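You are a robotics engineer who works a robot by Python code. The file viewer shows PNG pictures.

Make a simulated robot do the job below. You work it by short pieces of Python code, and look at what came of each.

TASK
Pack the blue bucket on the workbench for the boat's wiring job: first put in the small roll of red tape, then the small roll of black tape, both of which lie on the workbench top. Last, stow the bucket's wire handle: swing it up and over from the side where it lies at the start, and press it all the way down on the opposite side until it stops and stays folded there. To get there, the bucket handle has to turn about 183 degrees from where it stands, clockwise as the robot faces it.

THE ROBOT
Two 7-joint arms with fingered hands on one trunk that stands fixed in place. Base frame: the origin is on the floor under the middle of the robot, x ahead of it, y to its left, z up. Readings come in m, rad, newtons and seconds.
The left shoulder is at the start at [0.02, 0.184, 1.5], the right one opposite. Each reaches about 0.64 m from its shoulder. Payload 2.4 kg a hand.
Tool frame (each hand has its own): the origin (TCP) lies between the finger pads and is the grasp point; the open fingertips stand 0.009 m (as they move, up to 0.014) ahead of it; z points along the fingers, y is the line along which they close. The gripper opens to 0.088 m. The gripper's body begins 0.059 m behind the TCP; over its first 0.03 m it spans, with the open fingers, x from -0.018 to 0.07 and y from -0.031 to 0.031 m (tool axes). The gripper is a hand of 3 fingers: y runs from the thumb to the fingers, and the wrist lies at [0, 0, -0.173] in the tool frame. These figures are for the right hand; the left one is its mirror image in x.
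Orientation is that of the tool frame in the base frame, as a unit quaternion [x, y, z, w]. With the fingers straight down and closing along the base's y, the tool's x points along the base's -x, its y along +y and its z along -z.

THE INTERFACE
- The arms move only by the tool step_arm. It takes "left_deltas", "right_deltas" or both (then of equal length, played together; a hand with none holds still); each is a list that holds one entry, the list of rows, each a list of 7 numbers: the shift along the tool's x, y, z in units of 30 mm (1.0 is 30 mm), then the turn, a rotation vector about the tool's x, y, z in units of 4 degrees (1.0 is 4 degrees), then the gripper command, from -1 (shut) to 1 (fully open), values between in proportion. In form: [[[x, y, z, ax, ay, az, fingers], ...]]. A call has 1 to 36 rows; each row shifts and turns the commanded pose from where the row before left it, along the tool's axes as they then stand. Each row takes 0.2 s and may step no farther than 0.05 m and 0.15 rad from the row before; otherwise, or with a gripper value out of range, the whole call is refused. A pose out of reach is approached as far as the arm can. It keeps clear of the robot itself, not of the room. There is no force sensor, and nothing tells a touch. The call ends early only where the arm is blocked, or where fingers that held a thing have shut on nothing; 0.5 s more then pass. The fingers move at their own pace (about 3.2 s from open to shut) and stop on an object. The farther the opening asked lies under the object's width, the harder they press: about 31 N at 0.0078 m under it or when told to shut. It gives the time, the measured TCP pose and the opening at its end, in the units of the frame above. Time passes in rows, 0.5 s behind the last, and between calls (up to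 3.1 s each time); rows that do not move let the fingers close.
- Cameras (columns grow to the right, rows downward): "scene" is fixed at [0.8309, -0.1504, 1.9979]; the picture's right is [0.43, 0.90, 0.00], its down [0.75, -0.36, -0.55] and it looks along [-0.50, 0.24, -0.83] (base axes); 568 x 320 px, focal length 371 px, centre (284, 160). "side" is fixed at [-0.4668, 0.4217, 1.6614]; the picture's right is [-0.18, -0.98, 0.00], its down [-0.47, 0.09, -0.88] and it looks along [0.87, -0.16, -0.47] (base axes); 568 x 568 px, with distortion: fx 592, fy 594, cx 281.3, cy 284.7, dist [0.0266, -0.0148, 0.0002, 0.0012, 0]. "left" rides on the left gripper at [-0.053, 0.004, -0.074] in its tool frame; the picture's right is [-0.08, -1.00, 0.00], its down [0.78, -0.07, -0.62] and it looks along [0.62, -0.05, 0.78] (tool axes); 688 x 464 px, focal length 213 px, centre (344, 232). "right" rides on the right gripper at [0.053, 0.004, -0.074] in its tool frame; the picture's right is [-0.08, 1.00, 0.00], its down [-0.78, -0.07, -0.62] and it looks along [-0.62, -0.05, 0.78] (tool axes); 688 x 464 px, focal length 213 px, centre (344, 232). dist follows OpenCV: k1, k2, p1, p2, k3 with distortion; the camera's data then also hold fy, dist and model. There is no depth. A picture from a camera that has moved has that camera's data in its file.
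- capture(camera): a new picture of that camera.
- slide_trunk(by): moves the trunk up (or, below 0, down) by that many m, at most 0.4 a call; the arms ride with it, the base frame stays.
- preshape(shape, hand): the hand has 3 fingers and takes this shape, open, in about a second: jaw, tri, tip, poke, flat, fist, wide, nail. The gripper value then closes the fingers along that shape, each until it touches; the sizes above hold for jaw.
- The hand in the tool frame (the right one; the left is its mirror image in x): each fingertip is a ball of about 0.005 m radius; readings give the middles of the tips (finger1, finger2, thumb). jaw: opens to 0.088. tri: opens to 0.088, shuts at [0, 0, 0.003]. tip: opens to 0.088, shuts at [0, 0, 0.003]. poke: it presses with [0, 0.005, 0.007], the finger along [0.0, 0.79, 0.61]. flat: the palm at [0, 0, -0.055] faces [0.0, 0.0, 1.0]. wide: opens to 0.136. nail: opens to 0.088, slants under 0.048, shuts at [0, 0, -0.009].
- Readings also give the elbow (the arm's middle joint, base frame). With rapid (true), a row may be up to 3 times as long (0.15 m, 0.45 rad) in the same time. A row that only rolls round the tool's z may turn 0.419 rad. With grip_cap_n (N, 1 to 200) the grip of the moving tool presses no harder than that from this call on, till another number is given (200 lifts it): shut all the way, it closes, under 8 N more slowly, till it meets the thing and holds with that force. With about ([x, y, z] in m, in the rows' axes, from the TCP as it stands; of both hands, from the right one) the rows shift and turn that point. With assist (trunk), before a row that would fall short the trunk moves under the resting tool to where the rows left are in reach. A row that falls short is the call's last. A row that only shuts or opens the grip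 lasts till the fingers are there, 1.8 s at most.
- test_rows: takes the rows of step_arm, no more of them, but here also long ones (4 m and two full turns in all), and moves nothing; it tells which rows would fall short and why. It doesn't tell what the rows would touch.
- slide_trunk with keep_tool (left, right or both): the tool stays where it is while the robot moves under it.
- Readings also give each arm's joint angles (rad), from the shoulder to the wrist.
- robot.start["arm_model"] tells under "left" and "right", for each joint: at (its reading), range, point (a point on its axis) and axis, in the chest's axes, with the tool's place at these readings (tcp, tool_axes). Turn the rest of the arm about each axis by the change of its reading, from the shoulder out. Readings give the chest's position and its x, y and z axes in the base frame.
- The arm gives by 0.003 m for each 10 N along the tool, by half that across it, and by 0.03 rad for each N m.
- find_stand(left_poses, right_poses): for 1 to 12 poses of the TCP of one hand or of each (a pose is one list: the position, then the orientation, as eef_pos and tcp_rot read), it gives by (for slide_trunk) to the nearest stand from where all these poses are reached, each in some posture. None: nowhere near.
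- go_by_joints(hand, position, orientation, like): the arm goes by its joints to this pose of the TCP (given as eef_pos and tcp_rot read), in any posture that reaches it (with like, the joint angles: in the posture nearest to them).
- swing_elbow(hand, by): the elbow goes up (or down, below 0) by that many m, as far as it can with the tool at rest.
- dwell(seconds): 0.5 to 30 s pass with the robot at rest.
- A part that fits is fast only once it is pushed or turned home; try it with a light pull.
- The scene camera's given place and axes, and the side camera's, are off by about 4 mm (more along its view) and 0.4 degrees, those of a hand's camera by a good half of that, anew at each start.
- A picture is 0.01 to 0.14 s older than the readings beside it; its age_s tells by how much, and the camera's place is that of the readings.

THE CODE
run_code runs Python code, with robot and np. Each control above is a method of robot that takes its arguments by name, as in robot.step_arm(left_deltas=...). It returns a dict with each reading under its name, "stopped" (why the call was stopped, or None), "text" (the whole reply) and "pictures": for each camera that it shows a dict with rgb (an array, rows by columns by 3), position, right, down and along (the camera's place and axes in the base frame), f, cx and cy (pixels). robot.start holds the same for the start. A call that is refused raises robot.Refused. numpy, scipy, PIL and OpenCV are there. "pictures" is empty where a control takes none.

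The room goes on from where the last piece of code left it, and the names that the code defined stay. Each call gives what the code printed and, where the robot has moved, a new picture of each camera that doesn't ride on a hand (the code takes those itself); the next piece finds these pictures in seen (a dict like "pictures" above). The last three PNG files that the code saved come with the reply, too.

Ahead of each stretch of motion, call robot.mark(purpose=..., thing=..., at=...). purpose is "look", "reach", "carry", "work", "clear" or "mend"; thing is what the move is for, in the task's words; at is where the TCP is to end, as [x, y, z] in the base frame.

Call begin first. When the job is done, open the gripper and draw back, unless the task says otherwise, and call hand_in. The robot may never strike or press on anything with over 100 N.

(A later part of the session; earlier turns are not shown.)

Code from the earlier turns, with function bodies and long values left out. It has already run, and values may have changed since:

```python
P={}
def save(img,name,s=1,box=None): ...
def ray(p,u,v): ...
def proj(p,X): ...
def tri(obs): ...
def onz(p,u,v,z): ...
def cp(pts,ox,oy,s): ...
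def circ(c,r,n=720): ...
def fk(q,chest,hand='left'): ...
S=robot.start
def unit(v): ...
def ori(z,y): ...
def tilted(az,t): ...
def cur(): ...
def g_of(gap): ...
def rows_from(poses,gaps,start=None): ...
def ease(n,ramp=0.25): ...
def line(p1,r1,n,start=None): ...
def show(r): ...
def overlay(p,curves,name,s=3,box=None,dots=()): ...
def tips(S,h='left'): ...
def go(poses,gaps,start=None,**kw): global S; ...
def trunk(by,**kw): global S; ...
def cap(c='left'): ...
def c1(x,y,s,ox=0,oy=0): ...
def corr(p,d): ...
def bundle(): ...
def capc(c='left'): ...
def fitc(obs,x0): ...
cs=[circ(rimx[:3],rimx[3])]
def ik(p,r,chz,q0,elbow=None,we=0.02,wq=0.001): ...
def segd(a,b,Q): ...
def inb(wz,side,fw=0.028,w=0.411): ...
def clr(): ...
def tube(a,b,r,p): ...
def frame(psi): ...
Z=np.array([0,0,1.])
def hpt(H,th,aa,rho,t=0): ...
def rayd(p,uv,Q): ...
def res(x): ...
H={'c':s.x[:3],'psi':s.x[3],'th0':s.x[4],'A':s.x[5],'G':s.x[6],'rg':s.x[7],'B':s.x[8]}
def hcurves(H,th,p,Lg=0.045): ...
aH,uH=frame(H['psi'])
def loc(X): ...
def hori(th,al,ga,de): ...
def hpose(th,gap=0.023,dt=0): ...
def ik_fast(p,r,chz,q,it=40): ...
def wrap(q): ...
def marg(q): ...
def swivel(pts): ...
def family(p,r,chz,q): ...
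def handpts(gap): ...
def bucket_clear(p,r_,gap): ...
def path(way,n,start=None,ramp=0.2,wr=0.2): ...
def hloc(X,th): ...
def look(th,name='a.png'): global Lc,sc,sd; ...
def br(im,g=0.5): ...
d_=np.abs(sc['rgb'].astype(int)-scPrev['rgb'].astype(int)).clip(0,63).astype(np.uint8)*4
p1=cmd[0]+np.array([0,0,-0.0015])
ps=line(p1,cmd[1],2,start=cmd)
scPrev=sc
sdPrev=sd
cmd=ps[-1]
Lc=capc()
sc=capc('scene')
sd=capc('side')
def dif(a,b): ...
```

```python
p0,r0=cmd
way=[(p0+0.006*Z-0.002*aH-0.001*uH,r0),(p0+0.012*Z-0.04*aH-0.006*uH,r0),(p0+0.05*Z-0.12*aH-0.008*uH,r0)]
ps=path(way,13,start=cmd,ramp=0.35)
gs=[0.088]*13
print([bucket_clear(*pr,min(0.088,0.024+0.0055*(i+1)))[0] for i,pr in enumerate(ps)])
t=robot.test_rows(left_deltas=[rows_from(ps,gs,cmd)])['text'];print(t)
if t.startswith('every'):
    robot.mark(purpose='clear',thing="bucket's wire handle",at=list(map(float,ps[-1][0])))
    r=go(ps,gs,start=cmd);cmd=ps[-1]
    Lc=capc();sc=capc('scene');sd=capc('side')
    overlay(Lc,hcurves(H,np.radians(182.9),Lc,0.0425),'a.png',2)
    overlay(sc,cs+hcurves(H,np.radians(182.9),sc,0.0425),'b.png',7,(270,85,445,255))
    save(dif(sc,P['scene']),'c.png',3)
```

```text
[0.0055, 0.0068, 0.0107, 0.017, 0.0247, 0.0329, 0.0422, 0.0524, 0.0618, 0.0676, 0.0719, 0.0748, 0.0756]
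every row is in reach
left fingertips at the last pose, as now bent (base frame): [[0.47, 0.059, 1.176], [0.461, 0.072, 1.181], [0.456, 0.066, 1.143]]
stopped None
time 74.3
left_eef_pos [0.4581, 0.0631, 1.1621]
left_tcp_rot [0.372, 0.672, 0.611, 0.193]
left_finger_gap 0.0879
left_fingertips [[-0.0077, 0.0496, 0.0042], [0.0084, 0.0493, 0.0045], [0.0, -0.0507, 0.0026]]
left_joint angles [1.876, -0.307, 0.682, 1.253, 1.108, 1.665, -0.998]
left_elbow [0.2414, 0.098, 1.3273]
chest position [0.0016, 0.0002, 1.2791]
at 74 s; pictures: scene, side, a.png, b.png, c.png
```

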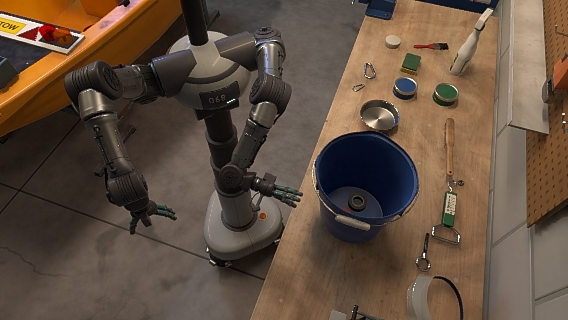

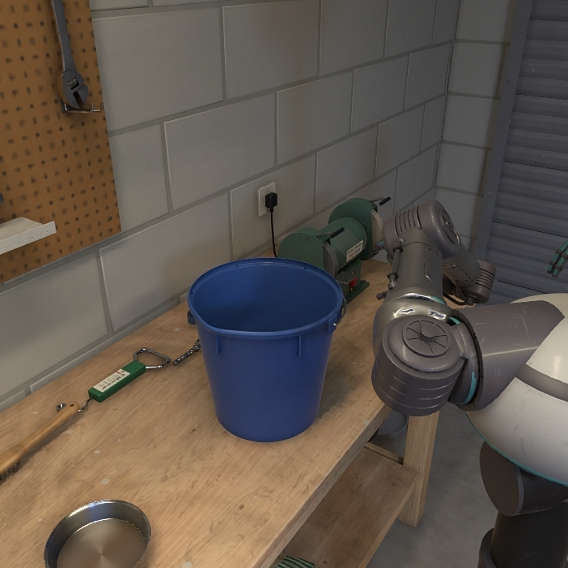

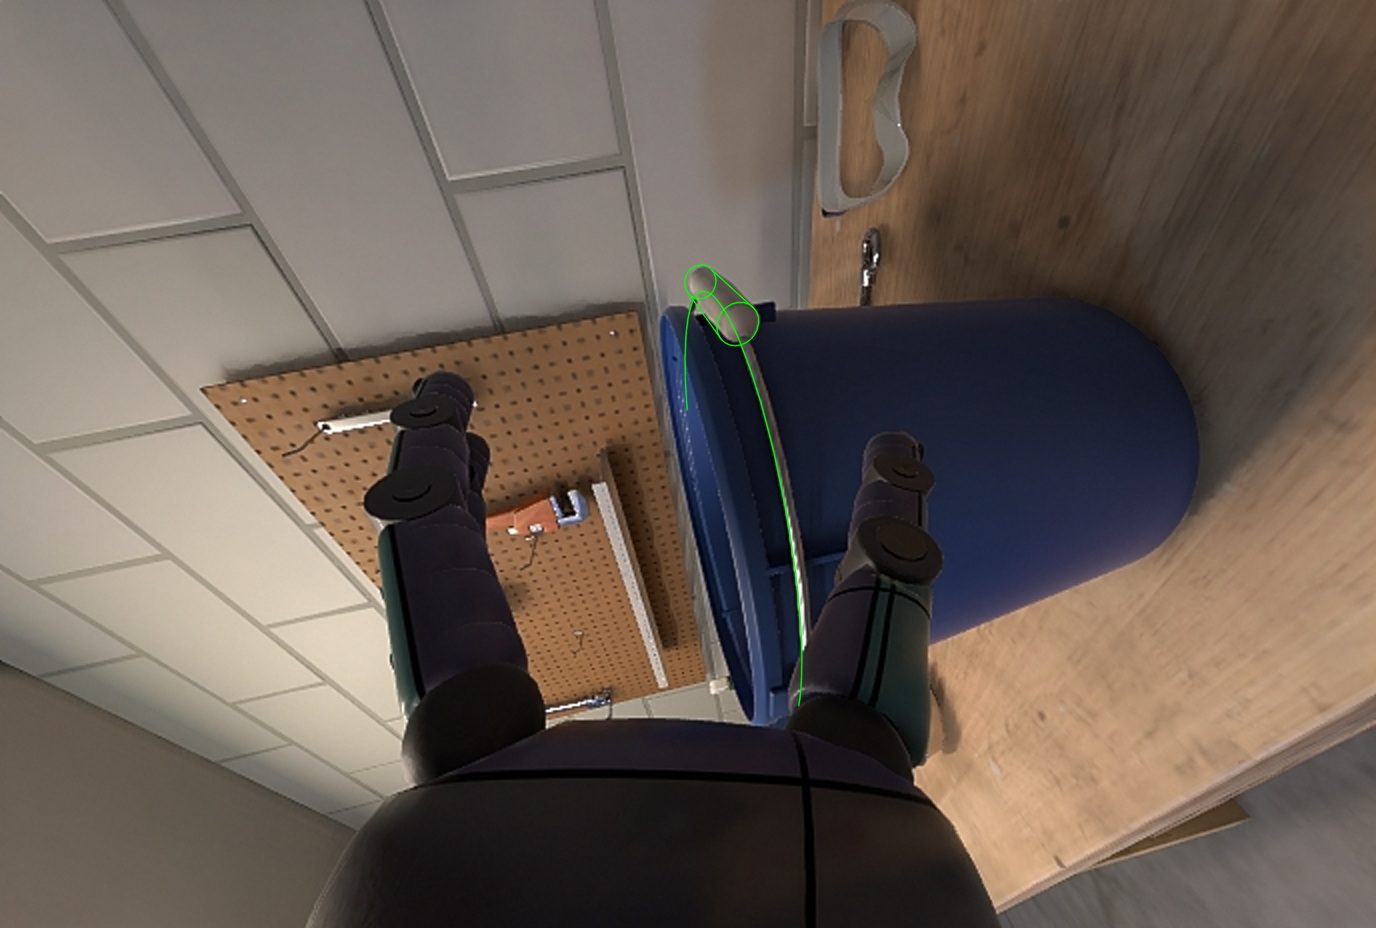

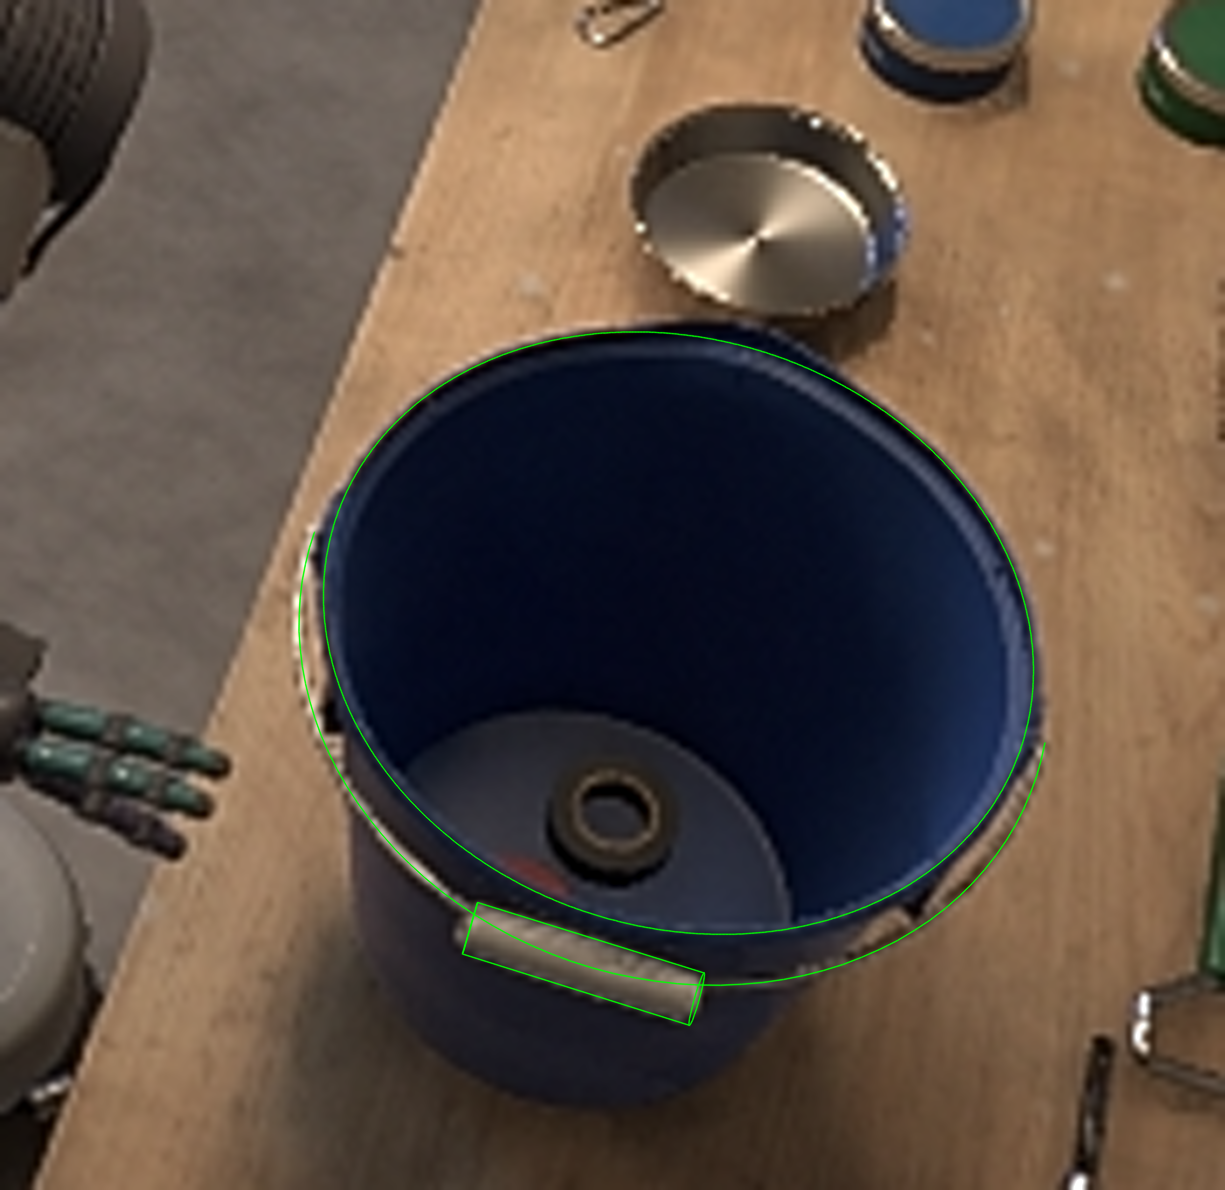

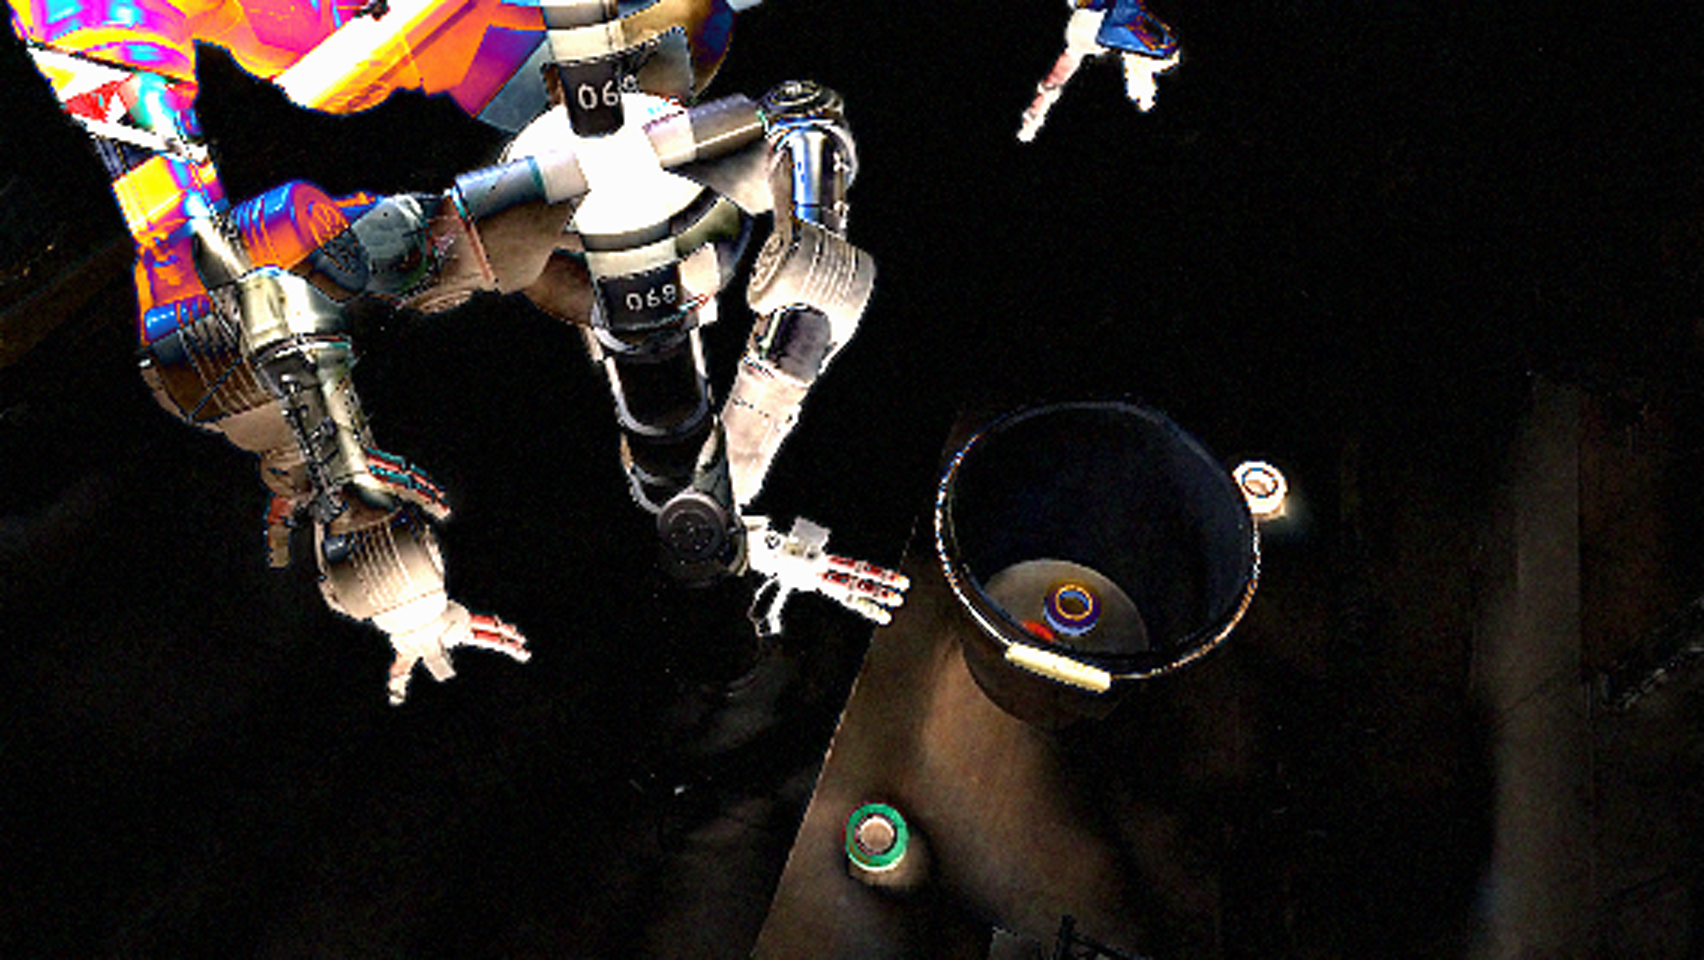

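Request:
hand_in()

```text
Handed in.
```

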